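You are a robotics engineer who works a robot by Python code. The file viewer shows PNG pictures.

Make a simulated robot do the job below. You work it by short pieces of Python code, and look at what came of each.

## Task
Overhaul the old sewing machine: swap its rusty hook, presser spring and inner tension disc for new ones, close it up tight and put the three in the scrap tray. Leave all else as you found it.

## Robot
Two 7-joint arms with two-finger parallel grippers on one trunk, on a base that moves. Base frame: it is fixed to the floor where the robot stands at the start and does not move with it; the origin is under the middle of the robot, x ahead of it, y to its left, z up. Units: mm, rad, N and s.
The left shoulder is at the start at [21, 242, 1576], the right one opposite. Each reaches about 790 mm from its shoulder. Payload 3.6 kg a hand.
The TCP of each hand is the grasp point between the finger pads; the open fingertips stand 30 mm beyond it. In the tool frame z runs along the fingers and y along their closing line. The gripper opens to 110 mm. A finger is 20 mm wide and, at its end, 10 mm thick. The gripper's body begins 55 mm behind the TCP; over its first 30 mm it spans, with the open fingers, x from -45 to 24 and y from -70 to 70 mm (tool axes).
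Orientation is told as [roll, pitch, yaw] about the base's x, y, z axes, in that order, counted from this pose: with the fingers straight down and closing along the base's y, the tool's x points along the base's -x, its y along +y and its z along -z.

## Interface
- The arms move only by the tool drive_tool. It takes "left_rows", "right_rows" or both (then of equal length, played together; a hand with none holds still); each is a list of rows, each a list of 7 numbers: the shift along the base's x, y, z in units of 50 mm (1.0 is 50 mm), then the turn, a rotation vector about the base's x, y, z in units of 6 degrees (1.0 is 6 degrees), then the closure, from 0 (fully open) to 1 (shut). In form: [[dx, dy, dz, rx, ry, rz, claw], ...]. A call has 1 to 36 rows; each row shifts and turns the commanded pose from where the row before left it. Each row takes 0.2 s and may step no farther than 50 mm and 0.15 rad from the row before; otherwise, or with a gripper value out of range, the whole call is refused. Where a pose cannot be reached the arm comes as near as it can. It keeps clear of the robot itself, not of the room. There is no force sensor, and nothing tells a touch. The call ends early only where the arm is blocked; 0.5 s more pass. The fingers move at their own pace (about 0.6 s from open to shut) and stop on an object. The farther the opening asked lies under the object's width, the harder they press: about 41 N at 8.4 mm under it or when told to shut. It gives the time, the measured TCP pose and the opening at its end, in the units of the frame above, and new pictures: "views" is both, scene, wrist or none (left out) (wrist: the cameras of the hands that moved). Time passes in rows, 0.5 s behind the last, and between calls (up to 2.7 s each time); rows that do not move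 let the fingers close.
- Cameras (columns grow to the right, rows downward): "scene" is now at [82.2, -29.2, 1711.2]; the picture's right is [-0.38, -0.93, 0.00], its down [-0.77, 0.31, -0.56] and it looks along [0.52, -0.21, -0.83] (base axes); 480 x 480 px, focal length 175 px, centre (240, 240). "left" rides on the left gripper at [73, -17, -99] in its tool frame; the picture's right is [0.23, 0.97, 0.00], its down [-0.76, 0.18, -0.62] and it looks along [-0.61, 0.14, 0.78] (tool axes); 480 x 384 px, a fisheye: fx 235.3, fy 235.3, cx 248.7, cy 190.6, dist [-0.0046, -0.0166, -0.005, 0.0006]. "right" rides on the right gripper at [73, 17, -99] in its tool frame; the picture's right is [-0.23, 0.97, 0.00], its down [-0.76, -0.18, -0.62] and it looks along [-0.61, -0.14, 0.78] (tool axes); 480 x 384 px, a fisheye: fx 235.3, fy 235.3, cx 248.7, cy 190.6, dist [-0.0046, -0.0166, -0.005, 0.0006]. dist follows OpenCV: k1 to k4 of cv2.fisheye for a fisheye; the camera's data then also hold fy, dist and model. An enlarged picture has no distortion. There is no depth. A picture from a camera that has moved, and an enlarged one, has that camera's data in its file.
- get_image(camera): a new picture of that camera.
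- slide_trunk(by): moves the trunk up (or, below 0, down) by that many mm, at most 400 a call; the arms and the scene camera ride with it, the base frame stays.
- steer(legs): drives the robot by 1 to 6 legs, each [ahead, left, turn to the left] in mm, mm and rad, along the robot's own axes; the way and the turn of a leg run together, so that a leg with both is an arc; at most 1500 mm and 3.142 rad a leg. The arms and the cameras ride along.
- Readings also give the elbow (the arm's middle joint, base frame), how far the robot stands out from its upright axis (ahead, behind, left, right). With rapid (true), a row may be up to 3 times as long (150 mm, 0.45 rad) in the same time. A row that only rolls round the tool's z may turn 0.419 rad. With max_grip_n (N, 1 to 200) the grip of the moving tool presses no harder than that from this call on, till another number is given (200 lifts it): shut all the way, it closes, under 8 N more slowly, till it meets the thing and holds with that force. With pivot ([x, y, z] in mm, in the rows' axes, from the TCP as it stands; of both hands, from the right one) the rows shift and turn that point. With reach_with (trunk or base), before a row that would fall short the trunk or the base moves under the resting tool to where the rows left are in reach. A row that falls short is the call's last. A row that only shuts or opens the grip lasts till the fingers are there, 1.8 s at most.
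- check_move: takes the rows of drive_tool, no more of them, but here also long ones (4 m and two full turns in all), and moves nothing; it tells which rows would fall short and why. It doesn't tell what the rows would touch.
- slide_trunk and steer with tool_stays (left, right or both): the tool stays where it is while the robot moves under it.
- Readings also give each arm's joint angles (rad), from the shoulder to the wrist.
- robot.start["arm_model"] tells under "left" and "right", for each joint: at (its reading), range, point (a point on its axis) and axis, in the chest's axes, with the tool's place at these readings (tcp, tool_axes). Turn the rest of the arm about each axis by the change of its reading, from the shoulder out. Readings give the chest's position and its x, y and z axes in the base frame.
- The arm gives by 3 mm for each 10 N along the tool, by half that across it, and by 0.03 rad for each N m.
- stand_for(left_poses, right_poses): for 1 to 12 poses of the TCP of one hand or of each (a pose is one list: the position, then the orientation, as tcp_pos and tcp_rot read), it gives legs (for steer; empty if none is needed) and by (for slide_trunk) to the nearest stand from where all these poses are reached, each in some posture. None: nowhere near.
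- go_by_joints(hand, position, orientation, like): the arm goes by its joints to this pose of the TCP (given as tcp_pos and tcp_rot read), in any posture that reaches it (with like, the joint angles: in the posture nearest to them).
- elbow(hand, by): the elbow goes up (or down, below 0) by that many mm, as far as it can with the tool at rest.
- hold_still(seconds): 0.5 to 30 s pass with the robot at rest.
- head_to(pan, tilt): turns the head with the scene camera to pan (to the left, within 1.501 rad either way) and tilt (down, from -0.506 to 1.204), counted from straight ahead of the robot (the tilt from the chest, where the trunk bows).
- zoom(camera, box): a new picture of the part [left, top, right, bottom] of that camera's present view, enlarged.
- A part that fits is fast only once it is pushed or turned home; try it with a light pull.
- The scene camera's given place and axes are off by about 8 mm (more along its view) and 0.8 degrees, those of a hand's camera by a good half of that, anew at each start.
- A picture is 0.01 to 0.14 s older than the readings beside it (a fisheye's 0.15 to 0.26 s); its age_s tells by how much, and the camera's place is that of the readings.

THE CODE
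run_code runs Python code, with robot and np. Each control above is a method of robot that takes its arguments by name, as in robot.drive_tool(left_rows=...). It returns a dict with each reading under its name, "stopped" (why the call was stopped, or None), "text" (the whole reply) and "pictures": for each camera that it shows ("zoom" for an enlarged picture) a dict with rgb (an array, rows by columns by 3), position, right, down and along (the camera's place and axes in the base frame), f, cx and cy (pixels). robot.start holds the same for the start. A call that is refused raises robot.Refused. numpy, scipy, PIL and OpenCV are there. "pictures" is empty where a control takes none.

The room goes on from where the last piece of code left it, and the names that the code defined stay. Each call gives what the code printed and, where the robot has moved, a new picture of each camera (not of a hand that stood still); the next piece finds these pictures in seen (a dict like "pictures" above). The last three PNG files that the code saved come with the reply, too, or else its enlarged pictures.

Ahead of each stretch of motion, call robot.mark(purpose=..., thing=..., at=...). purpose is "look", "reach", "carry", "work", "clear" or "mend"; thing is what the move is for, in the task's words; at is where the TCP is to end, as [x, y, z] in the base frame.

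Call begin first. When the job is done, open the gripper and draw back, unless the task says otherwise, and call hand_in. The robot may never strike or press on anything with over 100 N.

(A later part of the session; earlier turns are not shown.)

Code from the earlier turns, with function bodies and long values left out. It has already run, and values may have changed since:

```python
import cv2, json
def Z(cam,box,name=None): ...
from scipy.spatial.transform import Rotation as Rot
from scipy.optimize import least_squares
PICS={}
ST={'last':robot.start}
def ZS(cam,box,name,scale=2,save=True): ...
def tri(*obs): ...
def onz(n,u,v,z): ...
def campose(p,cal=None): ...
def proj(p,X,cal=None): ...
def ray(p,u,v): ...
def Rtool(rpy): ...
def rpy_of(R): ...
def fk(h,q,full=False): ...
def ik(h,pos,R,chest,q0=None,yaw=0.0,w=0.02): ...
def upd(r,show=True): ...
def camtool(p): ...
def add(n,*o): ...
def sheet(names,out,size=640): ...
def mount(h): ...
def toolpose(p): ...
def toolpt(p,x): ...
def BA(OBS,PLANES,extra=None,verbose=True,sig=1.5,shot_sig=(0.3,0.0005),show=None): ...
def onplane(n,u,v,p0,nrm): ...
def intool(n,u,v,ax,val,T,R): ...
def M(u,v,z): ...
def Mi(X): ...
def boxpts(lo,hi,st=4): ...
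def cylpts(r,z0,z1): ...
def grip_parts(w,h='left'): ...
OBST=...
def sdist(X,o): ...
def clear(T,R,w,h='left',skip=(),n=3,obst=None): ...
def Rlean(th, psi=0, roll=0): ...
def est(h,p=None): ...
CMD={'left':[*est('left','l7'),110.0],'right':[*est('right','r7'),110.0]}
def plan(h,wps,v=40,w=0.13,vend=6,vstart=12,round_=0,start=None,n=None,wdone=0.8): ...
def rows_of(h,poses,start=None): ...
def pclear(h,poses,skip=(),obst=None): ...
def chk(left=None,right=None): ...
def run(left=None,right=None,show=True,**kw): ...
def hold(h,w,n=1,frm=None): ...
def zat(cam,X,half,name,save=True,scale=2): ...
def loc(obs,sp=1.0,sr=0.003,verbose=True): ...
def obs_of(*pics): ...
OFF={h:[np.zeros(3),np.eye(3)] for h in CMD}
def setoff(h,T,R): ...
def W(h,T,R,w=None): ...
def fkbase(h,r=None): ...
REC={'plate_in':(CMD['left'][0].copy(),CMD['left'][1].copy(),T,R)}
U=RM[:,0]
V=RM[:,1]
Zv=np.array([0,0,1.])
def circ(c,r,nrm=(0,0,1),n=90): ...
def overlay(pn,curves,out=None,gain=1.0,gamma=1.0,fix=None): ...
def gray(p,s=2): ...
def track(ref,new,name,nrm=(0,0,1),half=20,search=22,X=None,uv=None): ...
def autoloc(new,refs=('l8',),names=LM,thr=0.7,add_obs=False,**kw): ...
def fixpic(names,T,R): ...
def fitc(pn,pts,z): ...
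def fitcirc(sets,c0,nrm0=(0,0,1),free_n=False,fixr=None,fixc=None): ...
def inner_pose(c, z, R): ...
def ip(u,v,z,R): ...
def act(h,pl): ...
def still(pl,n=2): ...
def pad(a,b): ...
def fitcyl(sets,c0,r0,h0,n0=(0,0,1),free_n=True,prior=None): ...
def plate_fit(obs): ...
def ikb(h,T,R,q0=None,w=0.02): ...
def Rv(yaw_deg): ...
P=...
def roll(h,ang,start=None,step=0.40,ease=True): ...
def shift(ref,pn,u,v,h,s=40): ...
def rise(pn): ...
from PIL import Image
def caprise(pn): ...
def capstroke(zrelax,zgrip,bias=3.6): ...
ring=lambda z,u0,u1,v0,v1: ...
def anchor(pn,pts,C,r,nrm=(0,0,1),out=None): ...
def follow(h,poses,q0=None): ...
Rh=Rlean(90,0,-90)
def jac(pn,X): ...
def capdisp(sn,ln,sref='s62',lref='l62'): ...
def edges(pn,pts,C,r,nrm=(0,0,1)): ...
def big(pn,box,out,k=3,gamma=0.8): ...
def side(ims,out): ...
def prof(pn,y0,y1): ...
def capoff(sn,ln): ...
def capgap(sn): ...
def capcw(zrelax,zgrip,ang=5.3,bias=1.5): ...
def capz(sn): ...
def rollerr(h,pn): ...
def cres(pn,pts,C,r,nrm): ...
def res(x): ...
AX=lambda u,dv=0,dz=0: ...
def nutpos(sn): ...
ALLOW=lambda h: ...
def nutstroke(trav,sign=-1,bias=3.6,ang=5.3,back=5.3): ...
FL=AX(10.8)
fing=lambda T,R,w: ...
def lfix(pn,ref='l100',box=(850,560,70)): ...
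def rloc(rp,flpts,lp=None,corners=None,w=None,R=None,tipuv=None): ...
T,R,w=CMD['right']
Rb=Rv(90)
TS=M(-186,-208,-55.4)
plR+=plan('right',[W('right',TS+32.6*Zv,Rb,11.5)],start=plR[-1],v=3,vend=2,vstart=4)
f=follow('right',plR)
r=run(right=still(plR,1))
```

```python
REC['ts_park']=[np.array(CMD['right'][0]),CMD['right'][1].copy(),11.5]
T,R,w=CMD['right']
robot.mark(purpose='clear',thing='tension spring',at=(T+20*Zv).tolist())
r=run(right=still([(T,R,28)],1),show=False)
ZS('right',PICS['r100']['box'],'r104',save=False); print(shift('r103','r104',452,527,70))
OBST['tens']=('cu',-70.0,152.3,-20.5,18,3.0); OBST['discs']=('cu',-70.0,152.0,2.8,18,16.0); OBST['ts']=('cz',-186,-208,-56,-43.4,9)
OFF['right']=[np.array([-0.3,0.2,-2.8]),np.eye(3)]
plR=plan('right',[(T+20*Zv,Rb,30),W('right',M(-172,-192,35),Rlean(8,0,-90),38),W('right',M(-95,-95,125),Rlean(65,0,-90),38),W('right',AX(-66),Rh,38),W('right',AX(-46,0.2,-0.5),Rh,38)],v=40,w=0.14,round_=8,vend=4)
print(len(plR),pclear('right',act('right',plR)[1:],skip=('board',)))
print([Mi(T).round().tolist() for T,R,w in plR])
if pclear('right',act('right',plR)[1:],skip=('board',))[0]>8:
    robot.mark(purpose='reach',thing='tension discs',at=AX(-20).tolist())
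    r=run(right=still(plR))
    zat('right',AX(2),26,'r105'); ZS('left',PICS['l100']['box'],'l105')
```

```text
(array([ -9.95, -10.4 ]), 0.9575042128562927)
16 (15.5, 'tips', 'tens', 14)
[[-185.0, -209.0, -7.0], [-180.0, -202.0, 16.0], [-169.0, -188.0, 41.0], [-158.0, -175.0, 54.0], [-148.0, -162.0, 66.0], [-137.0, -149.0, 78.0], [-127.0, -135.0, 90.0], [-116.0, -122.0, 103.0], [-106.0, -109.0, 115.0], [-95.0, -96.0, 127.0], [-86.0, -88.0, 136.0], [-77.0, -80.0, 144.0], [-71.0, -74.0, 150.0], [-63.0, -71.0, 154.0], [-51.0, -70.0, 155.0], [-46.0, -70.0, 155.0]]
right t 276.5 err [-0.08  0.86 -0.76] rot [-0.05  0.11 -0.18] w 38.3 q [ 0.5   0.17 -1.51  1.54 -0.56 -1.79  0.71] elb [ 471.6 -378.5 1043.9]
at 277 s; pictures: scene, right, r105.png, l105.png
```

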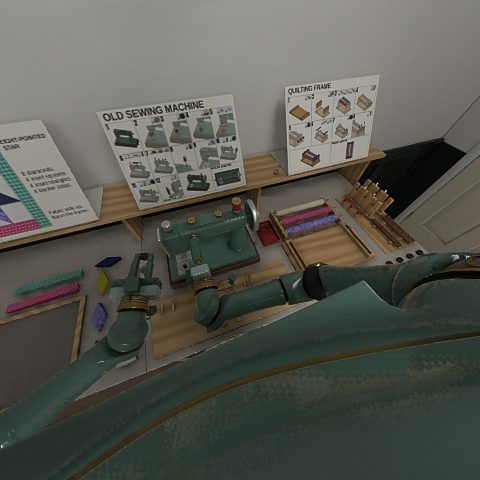

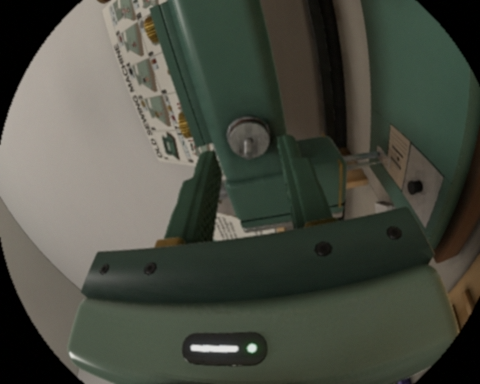

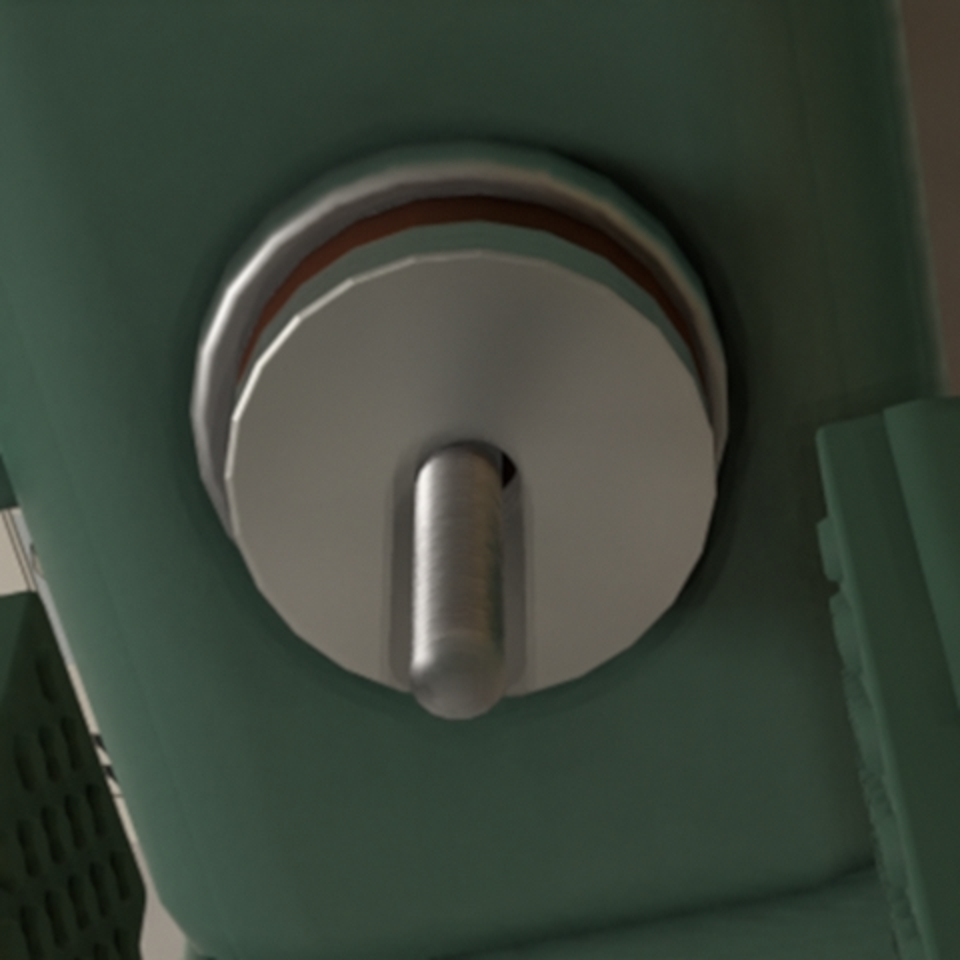

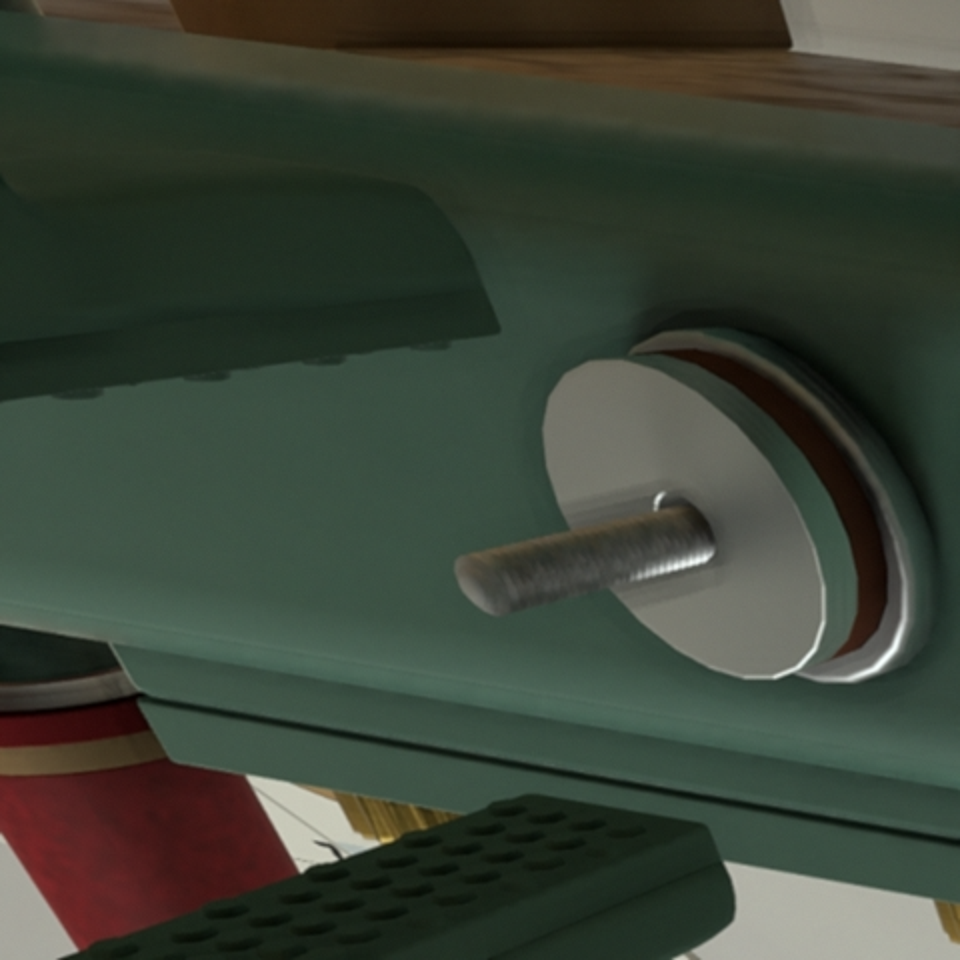

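```python
def edgefit(pn,C,r,nrm,ang=None,n=48,rng=9,minc=6,pol=0):
    """edge points near a projected circle (960-px units)"""
    g=cv2.GaussianBlur(np.array(Image.fromarray(PICS[pn]['rgb']).resize((960,960),Image.BICUBIC)).astype(np.float32),(0,0),1.2)
    cv=proj(pn,circ(C,r,nrm,n)); c=proj(pn,C); out=[]
    for i in range(n):
        t=cv[(i+1)%n]-cv[i-1]; nn=np.array([t[1],-t[0]]); nn/=np.linalg.norm(nn); nn*=np.sign(nn@(cv[i]-c))
        a=np.degrees(np.arctan2(-(cv[i]-c)[1],(cv[i]-c)[0]))%360
        if ang and not any(lo<=a<=hi for lo,hi in ang): continue
        s=np.arange(-rng,rng+.1,0.5); Q=cv[i]+s[:,None]*nn
        if Q.min()<2 or Q.max()>957: continue
        pr=cv2.remap(g,(Q[:,0]-.5).astype(np.float32)[None],(Q[:,1]-.5).astype(np.float32)[None],cv2.INTER_LINEAR)[0]
        d=np.gradient(pr,axis=0)*2; m=np.linalg.norm(d,axis=1) if pol==0 else pol*d.mean(1)*1.7; j=m.argmax()
        if m[j]>minc/2 and 0<j<len(s)-1: out.append(Q[j])
    return np.array(out)
print(lfix('l105'))
D2C=AX(2.8,0.0,-0.64)
Tr,Rr_=est('right',PICS['r105']); fixpic(['r105'],Tr,Rr_)
rp=[(226,480),(232,420),(260,362),(300,315),(350,280),(415,257),(475,250),(540,259),(605,283),(658,323),(695,375),(714,435),(716,497),(700,560),(660,622),(605,666),(545,692),(345,670),(295,632),(258,586),(236,535)]
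lp=[(542,430),(548,392),(575,366),(620,359),(665,377),(715,412),(760,460),(800,520),(822,580),(826,630),(812,665),(780,679),(735,677),(690,660),(645,627),(565,520),(548,475)]
for it in range(1):
    anchor('r105c',rp,D2C,14,U); anchor('l105ca',lp,D2C,14,U,out='l105ca')
TIP2,rs=tri(('l105ca',487,584),('r105ca',458,672)); print('dome',Mi(TIP2)-Mi(AX(0)),rs)
Tr2,_=toolpose('r105ca')
def res(x):
    T=Tr2+x; fixpic(['r105'],T,Rr_); out=list(np.array(cres('r105c',rp,D2C,14,U))/3)
    for (sx,sy),uv in {(-1,1):(499,330),(-1,-1):(707,825),(1,-1):(528,794)}.items(): out+=list((proj('l105ca',T+Rr_@[sx*9.7,sy*(38.3/2+0.8),29.7])-uv)/2.5)
    return np.array(out)
s=least_squares(res,np.full(3,0.01),diff_step=1e-2); Tr=Tr2+s.x; fixpic(['r105'],Tr,Rr_); print('hand',Mi(Tr)-Mi(AX(0)),Mi(Tr)-Mi(CMD['right'][0]),s.fun[-6:],np.sqrt(np.mean(s.fun[:-6]**2)))
TIP2,rs=tri(('l105ca',487,584),('r105c',458,672)); print('dome',Mi(TIP2)-Mi(AX(0)),rs)
stud=[circ(AX(u),2.5,U,24) for u in (-17,2.8)]
cs3=[circ(FL,15.9,U),circ(D2C,14,U),circ(D2C+4*U,14,U),circ(D2C+8*U,14,U),np.vstack(stud)]
overlay('l105ca',cs3+[fing(Tr,Rr_,38.3)],gamma=0.7); overlay('r105c',cs3+[fing(Tr,Rr_,38.3)],gamma=0.7)
```

```text
(array([11.1,  2.4]), 0.9)
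r105c shift [1.14 0.17] rms 1.11
l105ca shift [ 0.34 -0.35] rms 2.87
dome [-17.74  -0.1   -0.03] [0.1, 0.1]
hand [-46.08   1.12   0.19] [-0.39  1.11 -2.11] [ 1.42  2.15  0.09  1.71 -1.25  1.53] 0.49341770778721356
dome [-17.76  -0.07  -0.06] [0.1, 0.1]
at 277 s; pictures: l105ca_o.png, r105c_o.png
```

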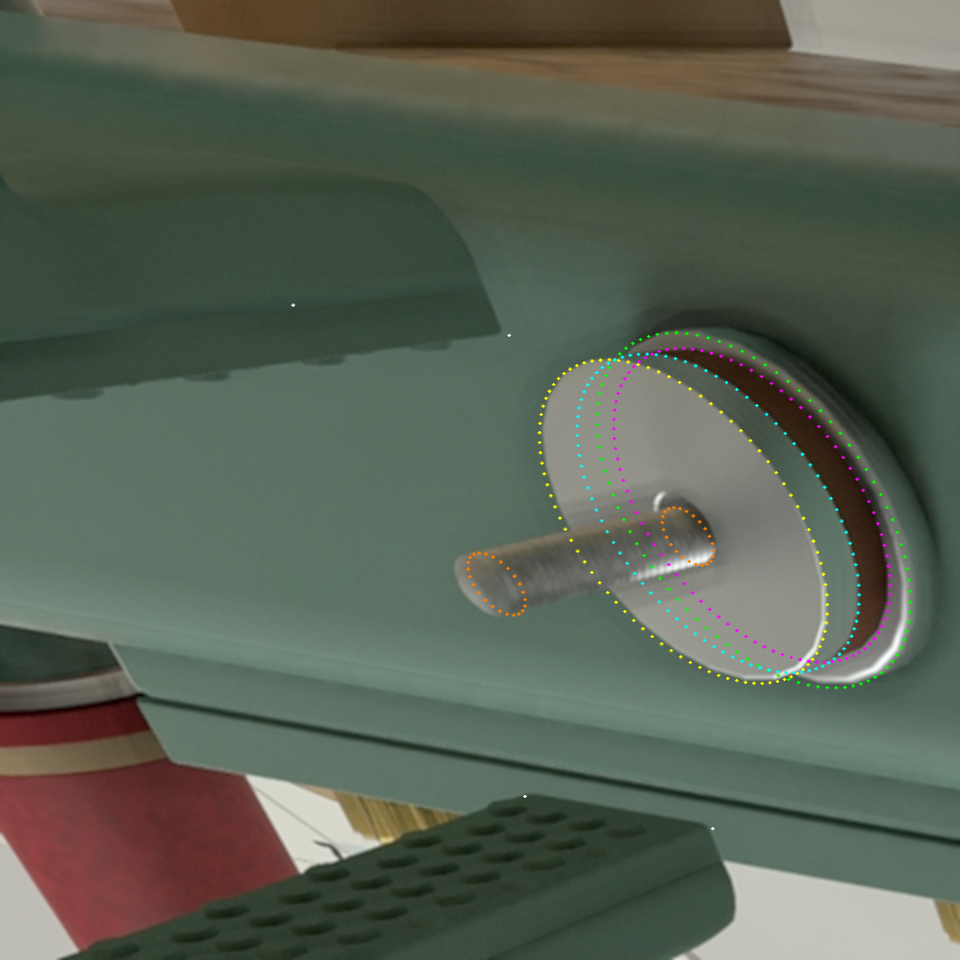

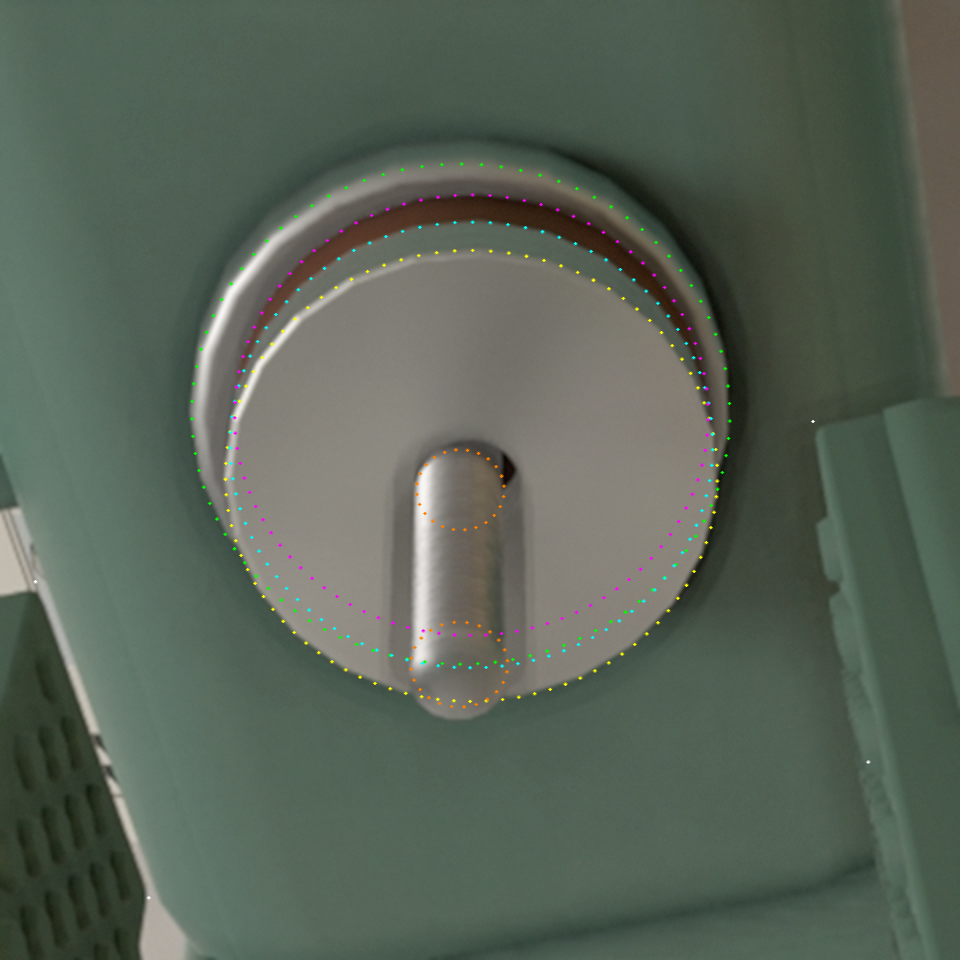

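```python
TIP=AX(-17.75); PICS['lref']=PICS['l105']; PICS['lrefca']=PICS['l105ca']
setoff('right',Tr,Rr_)
pl=plan('right',[W('right',AX(-20.3,0.0,-0.4),Rh,35)],v=8,vend=2.5)
r=run(right=still(pl))
zat('right',AX(5),26,'r106'); ZS('left',PICS['l100']['box'],'l106')
```

```text
right t 277.8 err [ 1.53  1.16 -0.87] rot [ 0.19  0.41 -0.31] w 35.5 q [ 0.55  0.16 -1.49  1.48 -0.55 -1.73  0.72] elb [ 479.3 -375.1 1048.4]
at 278 s; pictures: scene, right, r106.png, l106.png
```

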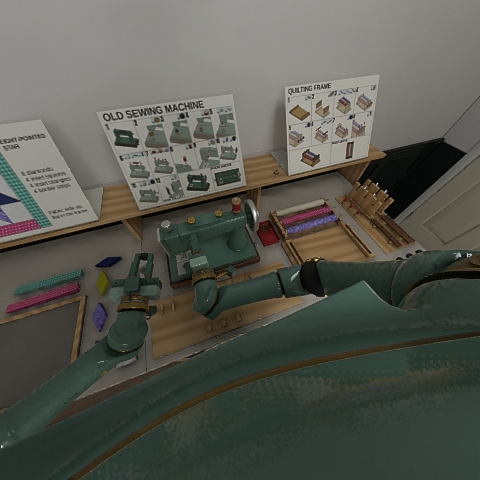

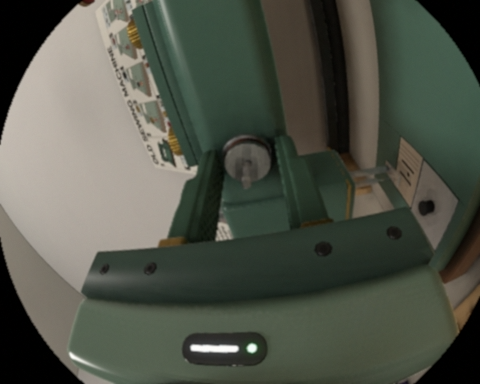

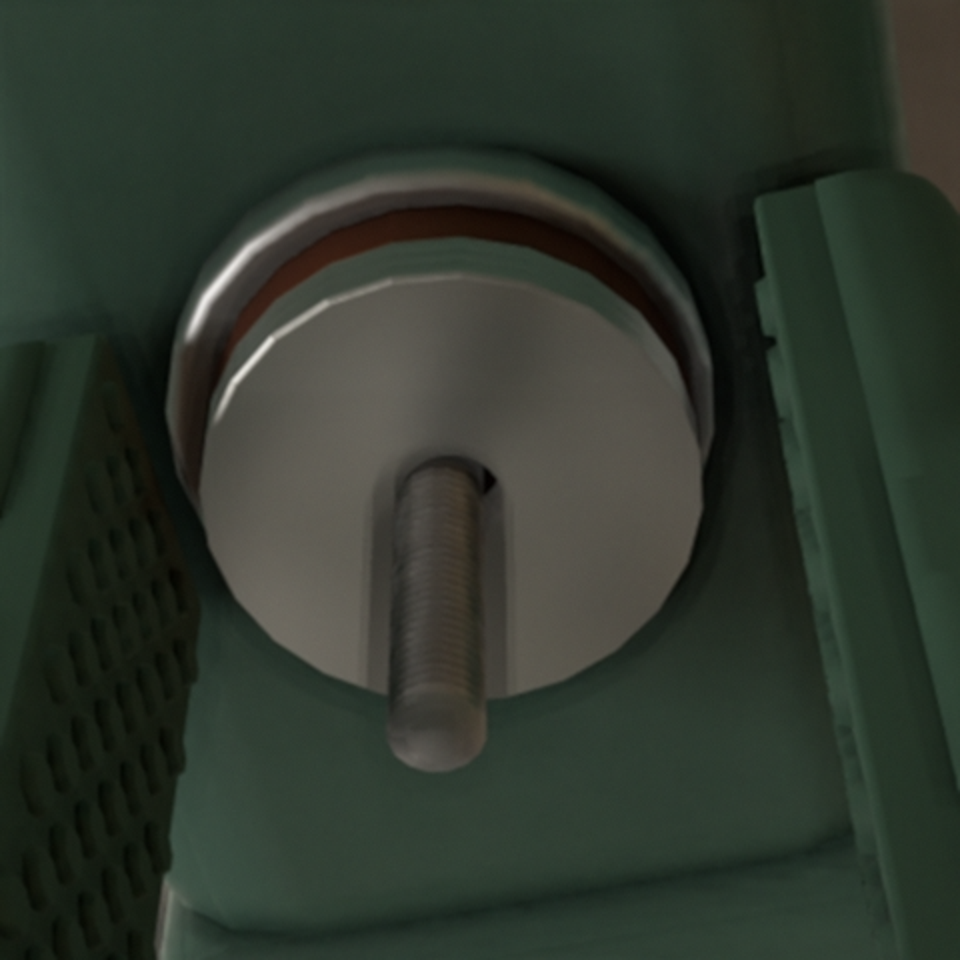

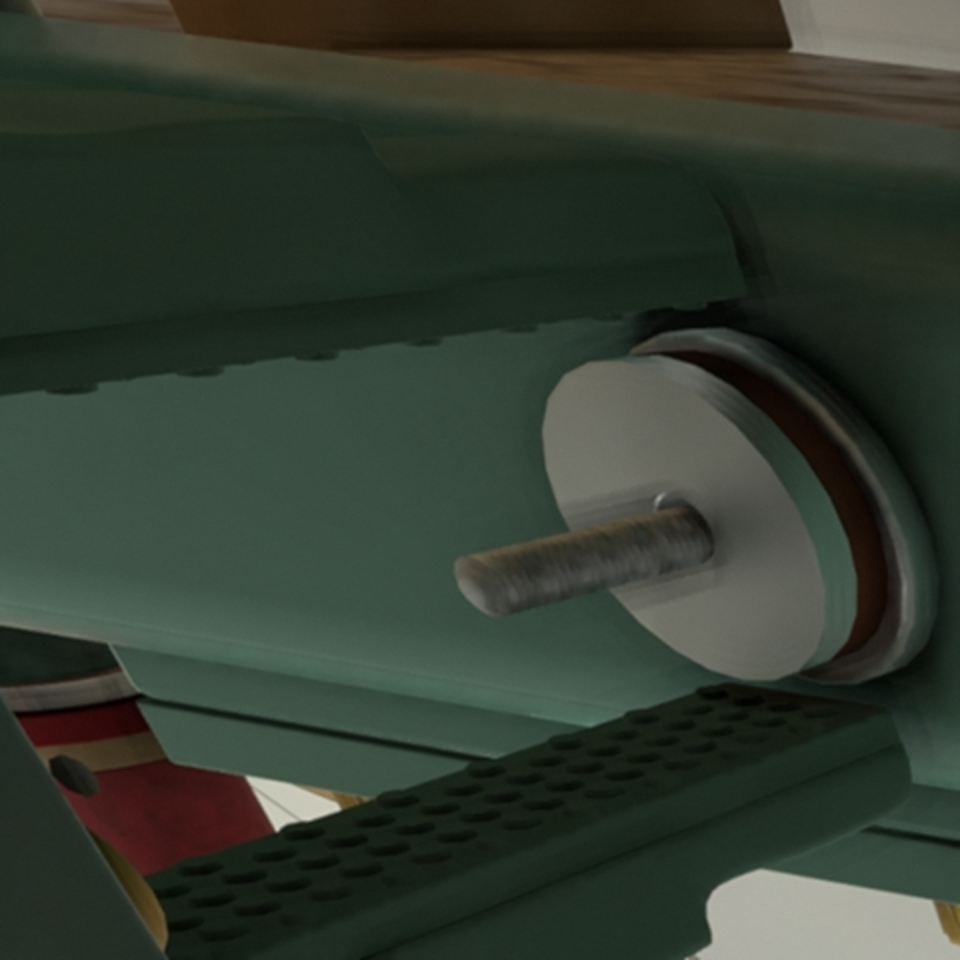

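```python
def rloc2(rp,circles,lp=None,corners=None,w=None,tipuv=None,prior=2.5):
    T0,R0=est('right',PICS[rp]); w=ST['last']['right_width'] if w is None else w
    def res(x):
        fixpic([rp],T0+x,R0); out=list(x/prior)
        for pts,C,r in circles: out+=list(np.array(cres(rp+'c',pts,C,r,U))/3)
        if tipuv is not None: out+=list((proj(rp+'c',TIP)-tipuv)/2)
        for (sx,sy),uv in (corners or {}).items():
            out+=list((proj(lp+'ca',T0+x+R0@[sx*9.6,sy*(w/2+0.7),29.7])-uv)/2.5)
        return np.array(out)
    s=least_squares(res,np.full(3,0.01),diff_step=1e-2,loss='soft_l1'); T=T0+s.x; fixpic([rp],T,R0)
    print('hand',(Mi(T)-Mi(AX(0))).round(2),'vs cmd',(Mi(T)-Mi(CMD['right'][0])).round(2),'rot',np.degrees(Rot.from_matrix(Rh.T@R0).as_rotvec()).round(2),'rms',round(float(np.sqrt(np.mean(s.fun**2))),2))
    return T,R0
print(lfix('l106','lref',(490,585,50)))
rp=[(200,490),(206,435),(232,380),(275,335),(328,302),(392,279),(460,273),(530,283),(592,308),(645,350),(682,402),(702,462),(703,520),(685,577),(645,632),(590,672),(530,694),(325,672),(268,634),(228,590),(205,540)]
Tr,Rr_=rloc2('r106',[(rp,D2C,14)],'l106',{(-1,1):(748,296),(-1,-1):(889,709),(1,-1):(725,683)},tipuv=(437,727))
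overlay('l106ca',cs3+[fing(Tr,Rr_,35.5)],gamma=0.6)
```

```text
(array([-0.4,  1.8]), 0.95)
hand [-19.48  -0.92  -1.3 ] vs cmd [ 0.44  0.19 -3.01] rot [-0.24  0.17  0.  ] rms 0.61
at 278 s; pictures: l106ca_o.png
```

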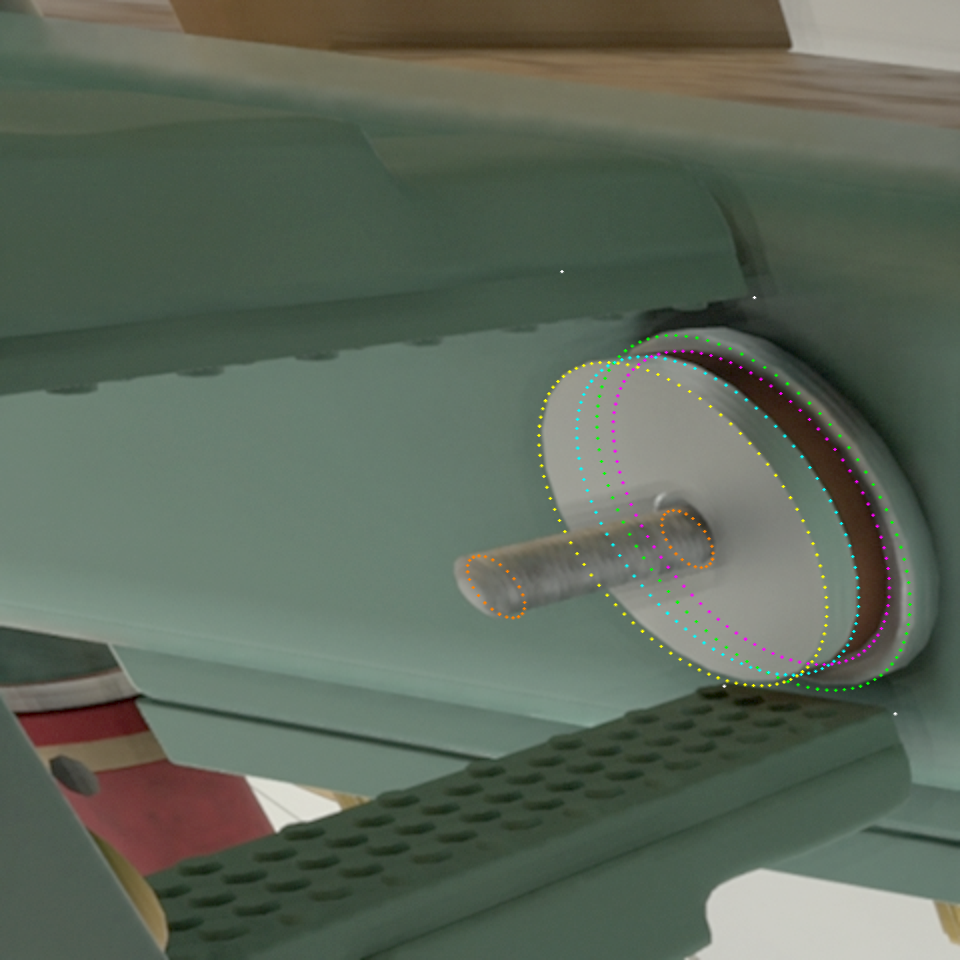

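```python
T,R,w=CMD['right']; T1=T-0.8*U+0.55*V+0.7*Zv
r=run(right=still([(T1,R,35),(T1+0.01*Zv,R,35),(T1+0.01*Zv,R,18)],1))
ZS('right',PICS['r106']['box'],'r107'); ZS('left',PICS['l100']['box'],'l107')
```

```text
right t 278.9 err [-0.5   0.67 -1.79] rot [-0.18 -0.03  0.03] w 27.0 q [ 0.55  0.16 -1.5   1.48 -0.55 -1.73  0.71] elb [ 481.5 -378.2 1051.4]
at 279 s; pictures: scene, right, r107.png, l107.png
```

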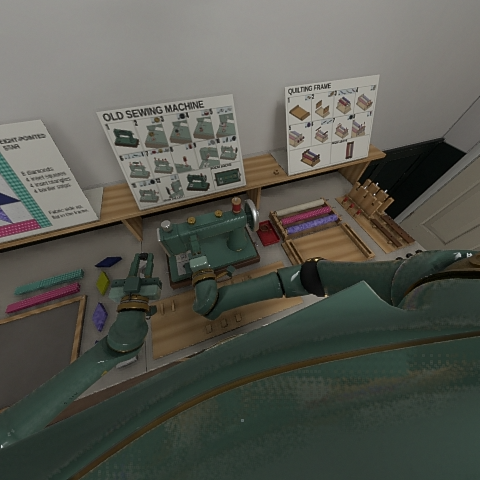

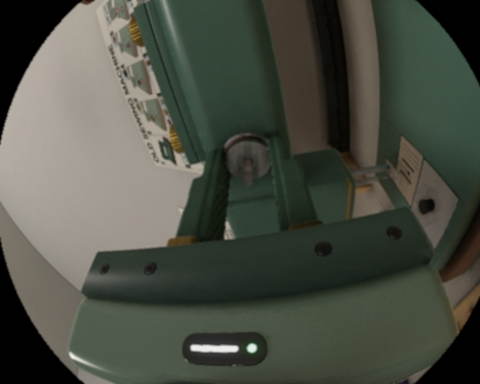

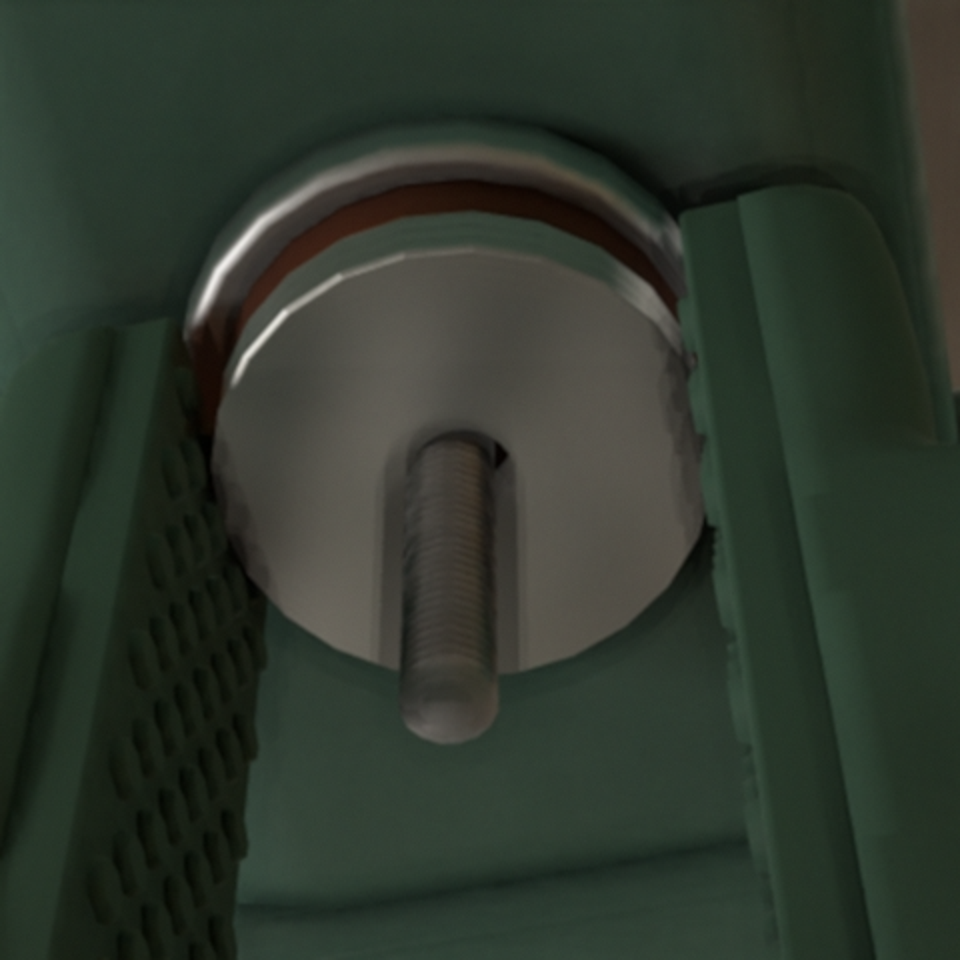

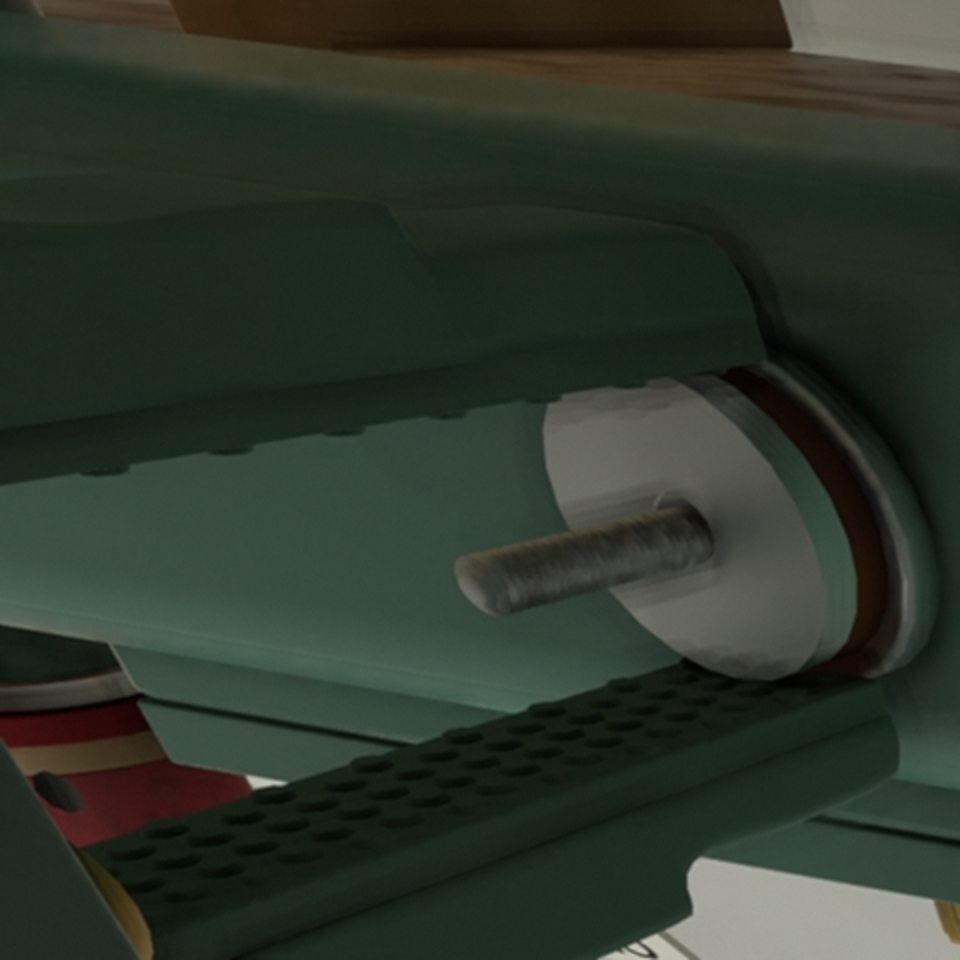

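```python
print(lfix('l107','lref',(490,585,50)))
rp=[(213,465),(219,410),(245,355),(288,310),(340,277),(405,254),(473,248),(542,258),(604,283),(657,325),(693,377),(697,552),(657,607),(602,647),(542,669),(337,647),(280,609),(240,565)]
Tr,Rr_=rloc2('r107',[(rp,D2C,14)],'l107',{(-1,1):(767,359),(-1,-1):(879,680)},tipuv=(449,699))
REC['pair_grip']=[np.array(CMD['right'][0]),CMD['right'][1].copy(),18]; PAIRZ=float(Rr_[:,2]@(AX(10.8)-Tr)); print('back face at tool z',PAIRZ)
T,R,w=CMD['right']
robot.mark(purpose='carry',thing='both tension discs',at=M(-186,-270,-24).tolist())
r=run(right=still(plan('right',[(T-10*U+0.4*Zv,R,18)],v=4,vend=3,vstart=3)))
ZS('right',PICS['r106']['box'],'r108'); ZS('left',PICS['l100']['box'],'l108')
```

```text
(array([-0.7,  0.5]), 0.92)
hand [-20.54  -0.26  -0.54] vs cmd [ 0.17  0.3  -2.97] rot [ 0.05 -0.18 -0.12] rms 0.66
back face at tool z 31.342939429832523
right t 280.0 err [ 0.29 -0.63 -0.89] rot [-0.22  0.14  0.14] w 27.0 q [ 0.53  0.17 -1.5   1.51 -0.56 -1.75  0.71] elb [ 478.3 -381.6 1041.8]
at 280 s; pictures: scene, right, r108.png, l108.png
```

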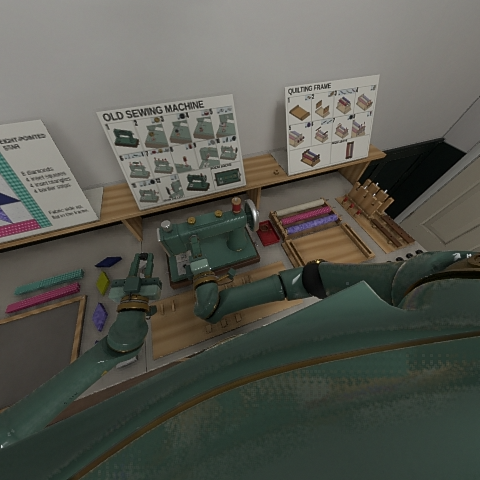

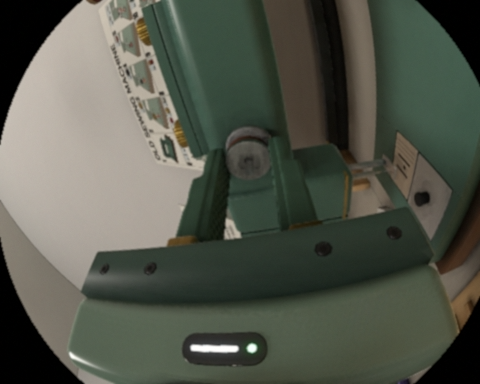

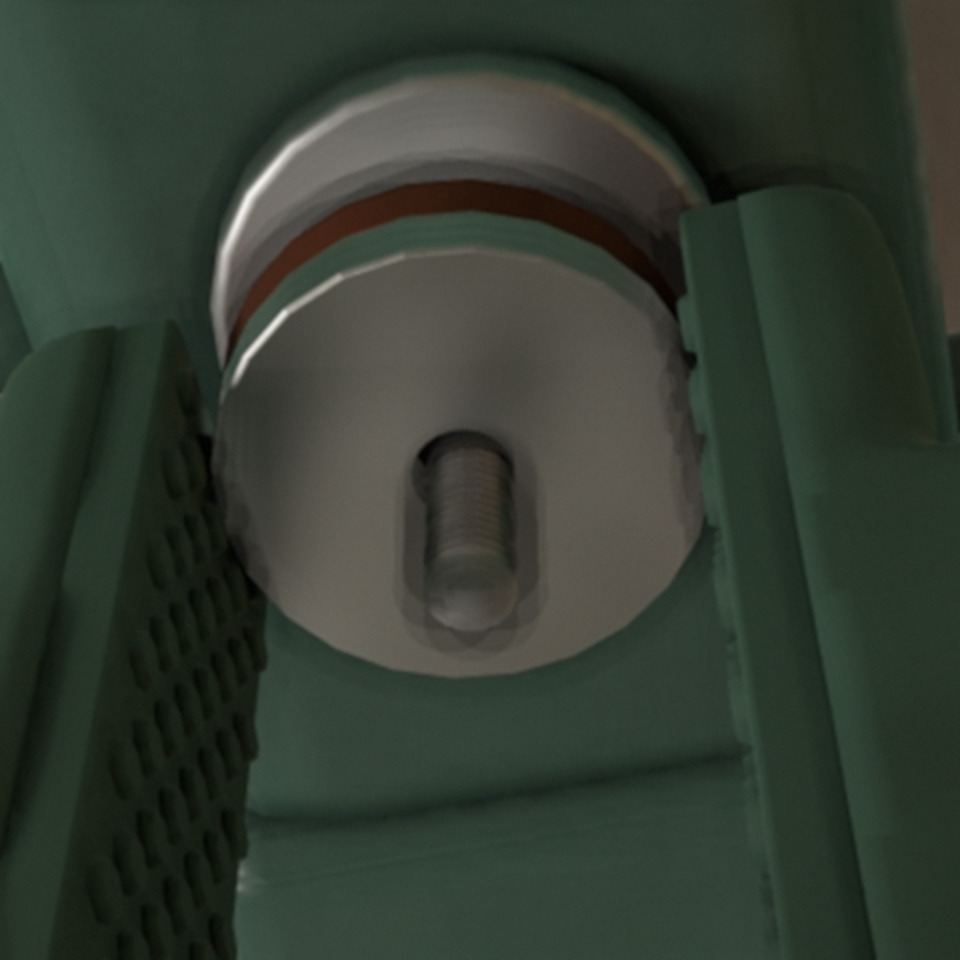

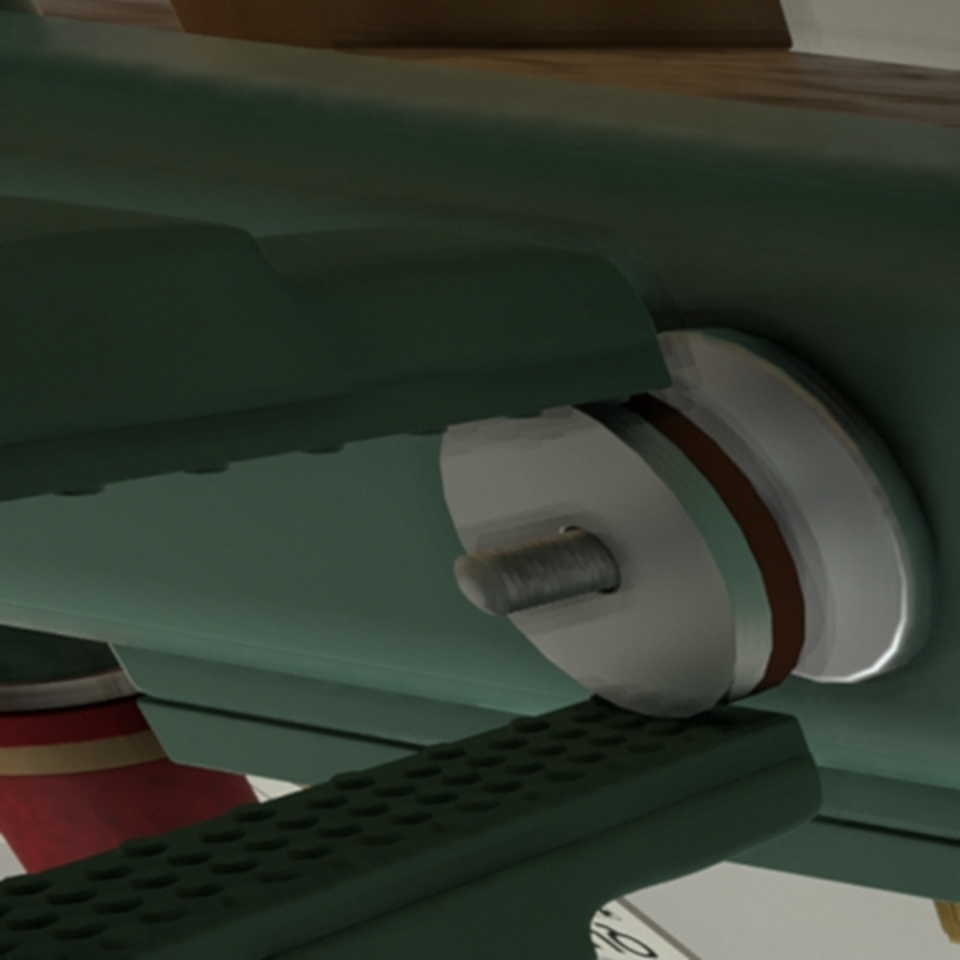

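```python
T,R,w=CMD['right']
r=run(right=still(plan('right',[(T-28*U-0.3*Zv,R,18)],v=7,vend=5,vstart=4),1))
ZS('right',PICS['r106']['box'],'r109',save=False); ZS('left',PICS['l100']['box'],'l109',save=False); ZS('scene',PICS['s92']['box'],'s109',save=False)
sheet(['r109','l109'],'a')
print(shift('r108','r109',470,230,60))
DS=M(-186,-272,-55.4)
OFF['right']=[np.array([-0.3,1.0,-2.3]),np.eye(3)]
plR=plan('right',[W('right',M(-100,-120,120),Rlean(60,0,-90),18),W('right',M(-178,-262,25),Rlean(4,0,-90),18),W('right',DS+48*Zv,Rb,18),W('right',DS+36*Zv,Rb,18)],v=40,w=0.14,round_=8,vend=8)
plR+=plan('right',[W('right',DS+30.7*Zv,Rb,18)],start=plR[-1],v=3,vend=2,vstart=4)
print(len(plR),pclear('right',act('right',plR),skip=('board','discs')),chk(right=plR))
```

```text
right t 281.4 err [ 0.66  0.48 -1.1 ] rot [-0.29 -0.03  0.03] w 27.0 q [ 0.47  0.18 -1.51  1.56 -0.59 -1.8   0.7 ] elb [ 461.9 -380.7 1037. ]
(array([8.01, 1.35]), 0.9360043406486511)
17 (11.9, 'tips', 'tens', 0) every row is in reach
at 281 s; pictures: scene, right, a.png
```

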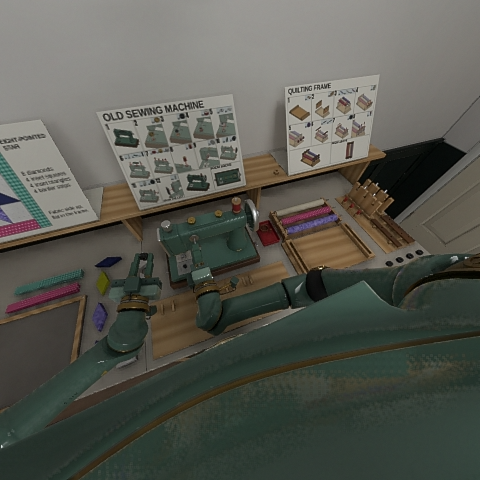

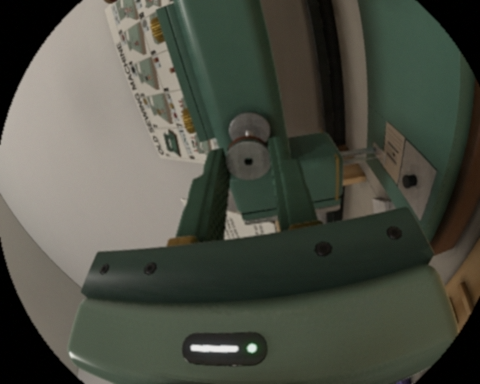

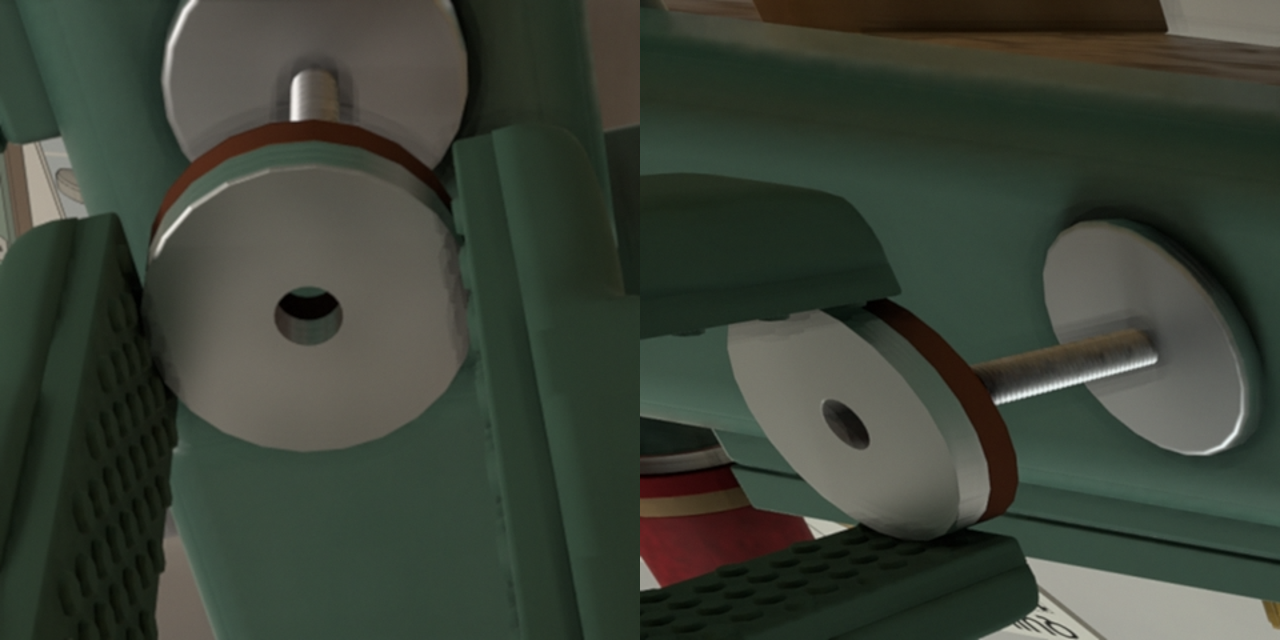

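```python
r=run(right=still(plR,1))
ZS('right',PICS['r106']['box'],'r110',save=False)
REC['pair_park']=[np.array(CMD['right'][0]),CMD['right'][1].copy(),18]
print(shift('r109','r110',462,474,60))
sheet(['r109','r110'],'a'); zat('right',DS,100,'r110w')
```

```text
right t 285.1 err [ 0.1  -0.31  1.11] rot [-0.05  0.17  0.4 ] w 27.0 q [ 0.27  0.69 -1.07  1.84  1.   -1.61 -0.04] elb [ 399.1 -535.4 1075.6]
(array([-0.19, -4.77]), 0.8806372284889221)
at 285 s; pictures: scene, right, a.png, r110w.png
```

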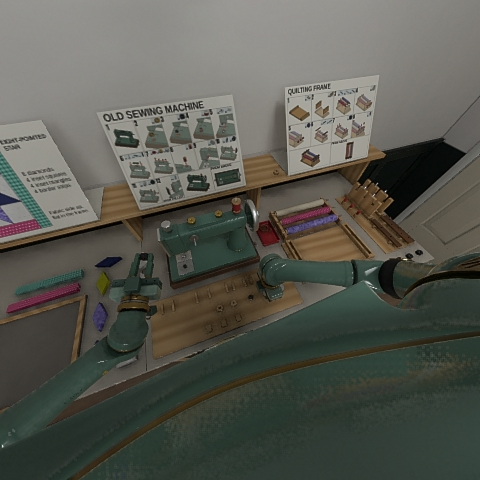

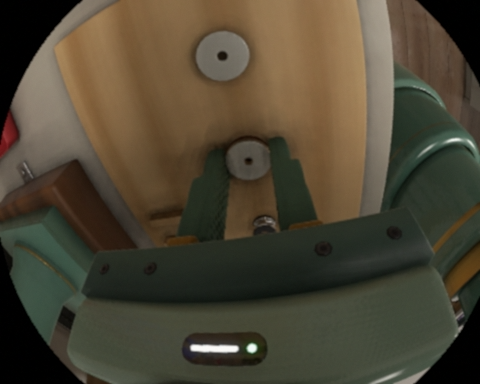

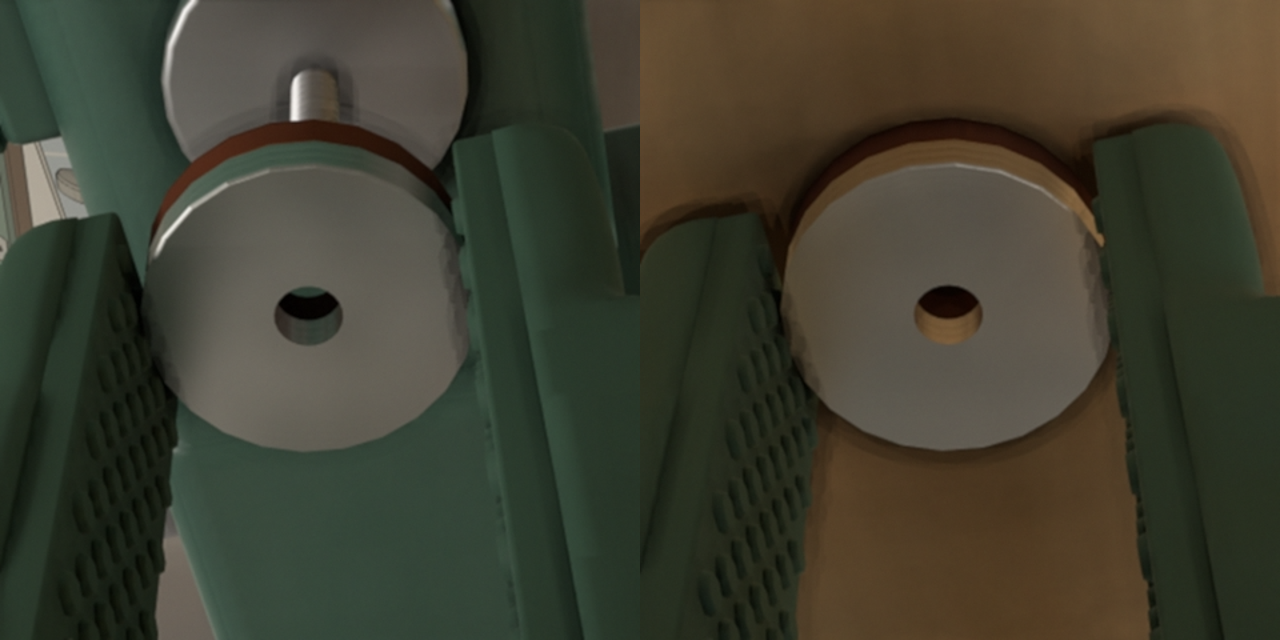

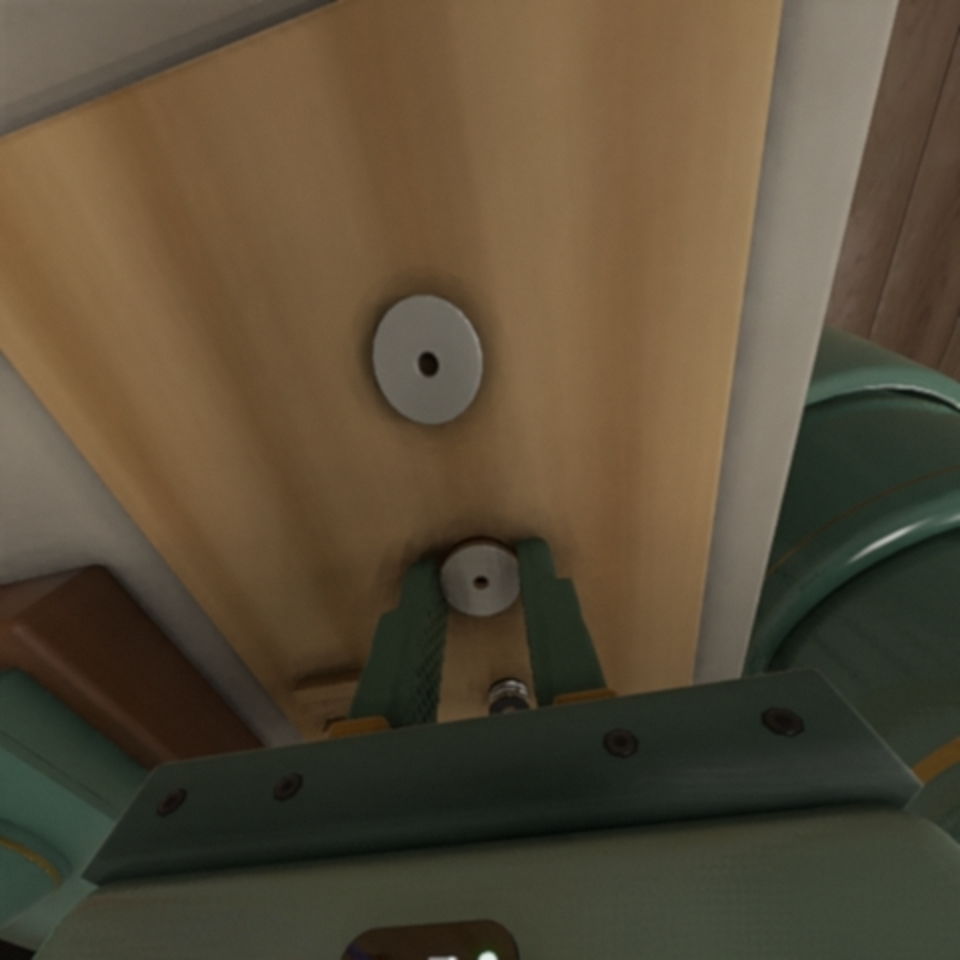

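```python
T,R,w=CMD['right']
zat('right',P['disc'],22,'r110d',save=False)
robot.mark(purpose='clear',thing='both tension discs',at=(T+18*Zv).tolist())
r=run(right=still([(T,R,38)],1))
ZS('right',PICS['r106']['box'],'r111'); ZS('right',PICS['r110d']['box'],'r111d')
print(shift('r110','r111',462,474,60),shift('r110d','r111d',480,480,90))
```

```text
right t 285.9 err [-1.    1.09 -0.8 ] rot [ 0.    0.   -0.23] w 37.9 q [ 0.27  0.69 -1.07  1.83  1.   -1.6  -0.04] elb [ 400.1 -533.4 1075.9]
(array([ 8.26, 12.41]), 0.9972347021102905) (array([-2.83,  4.93]), 0.994890034198761)
at 286 s; pictures: scene, right, r111.png, r111d.png
```

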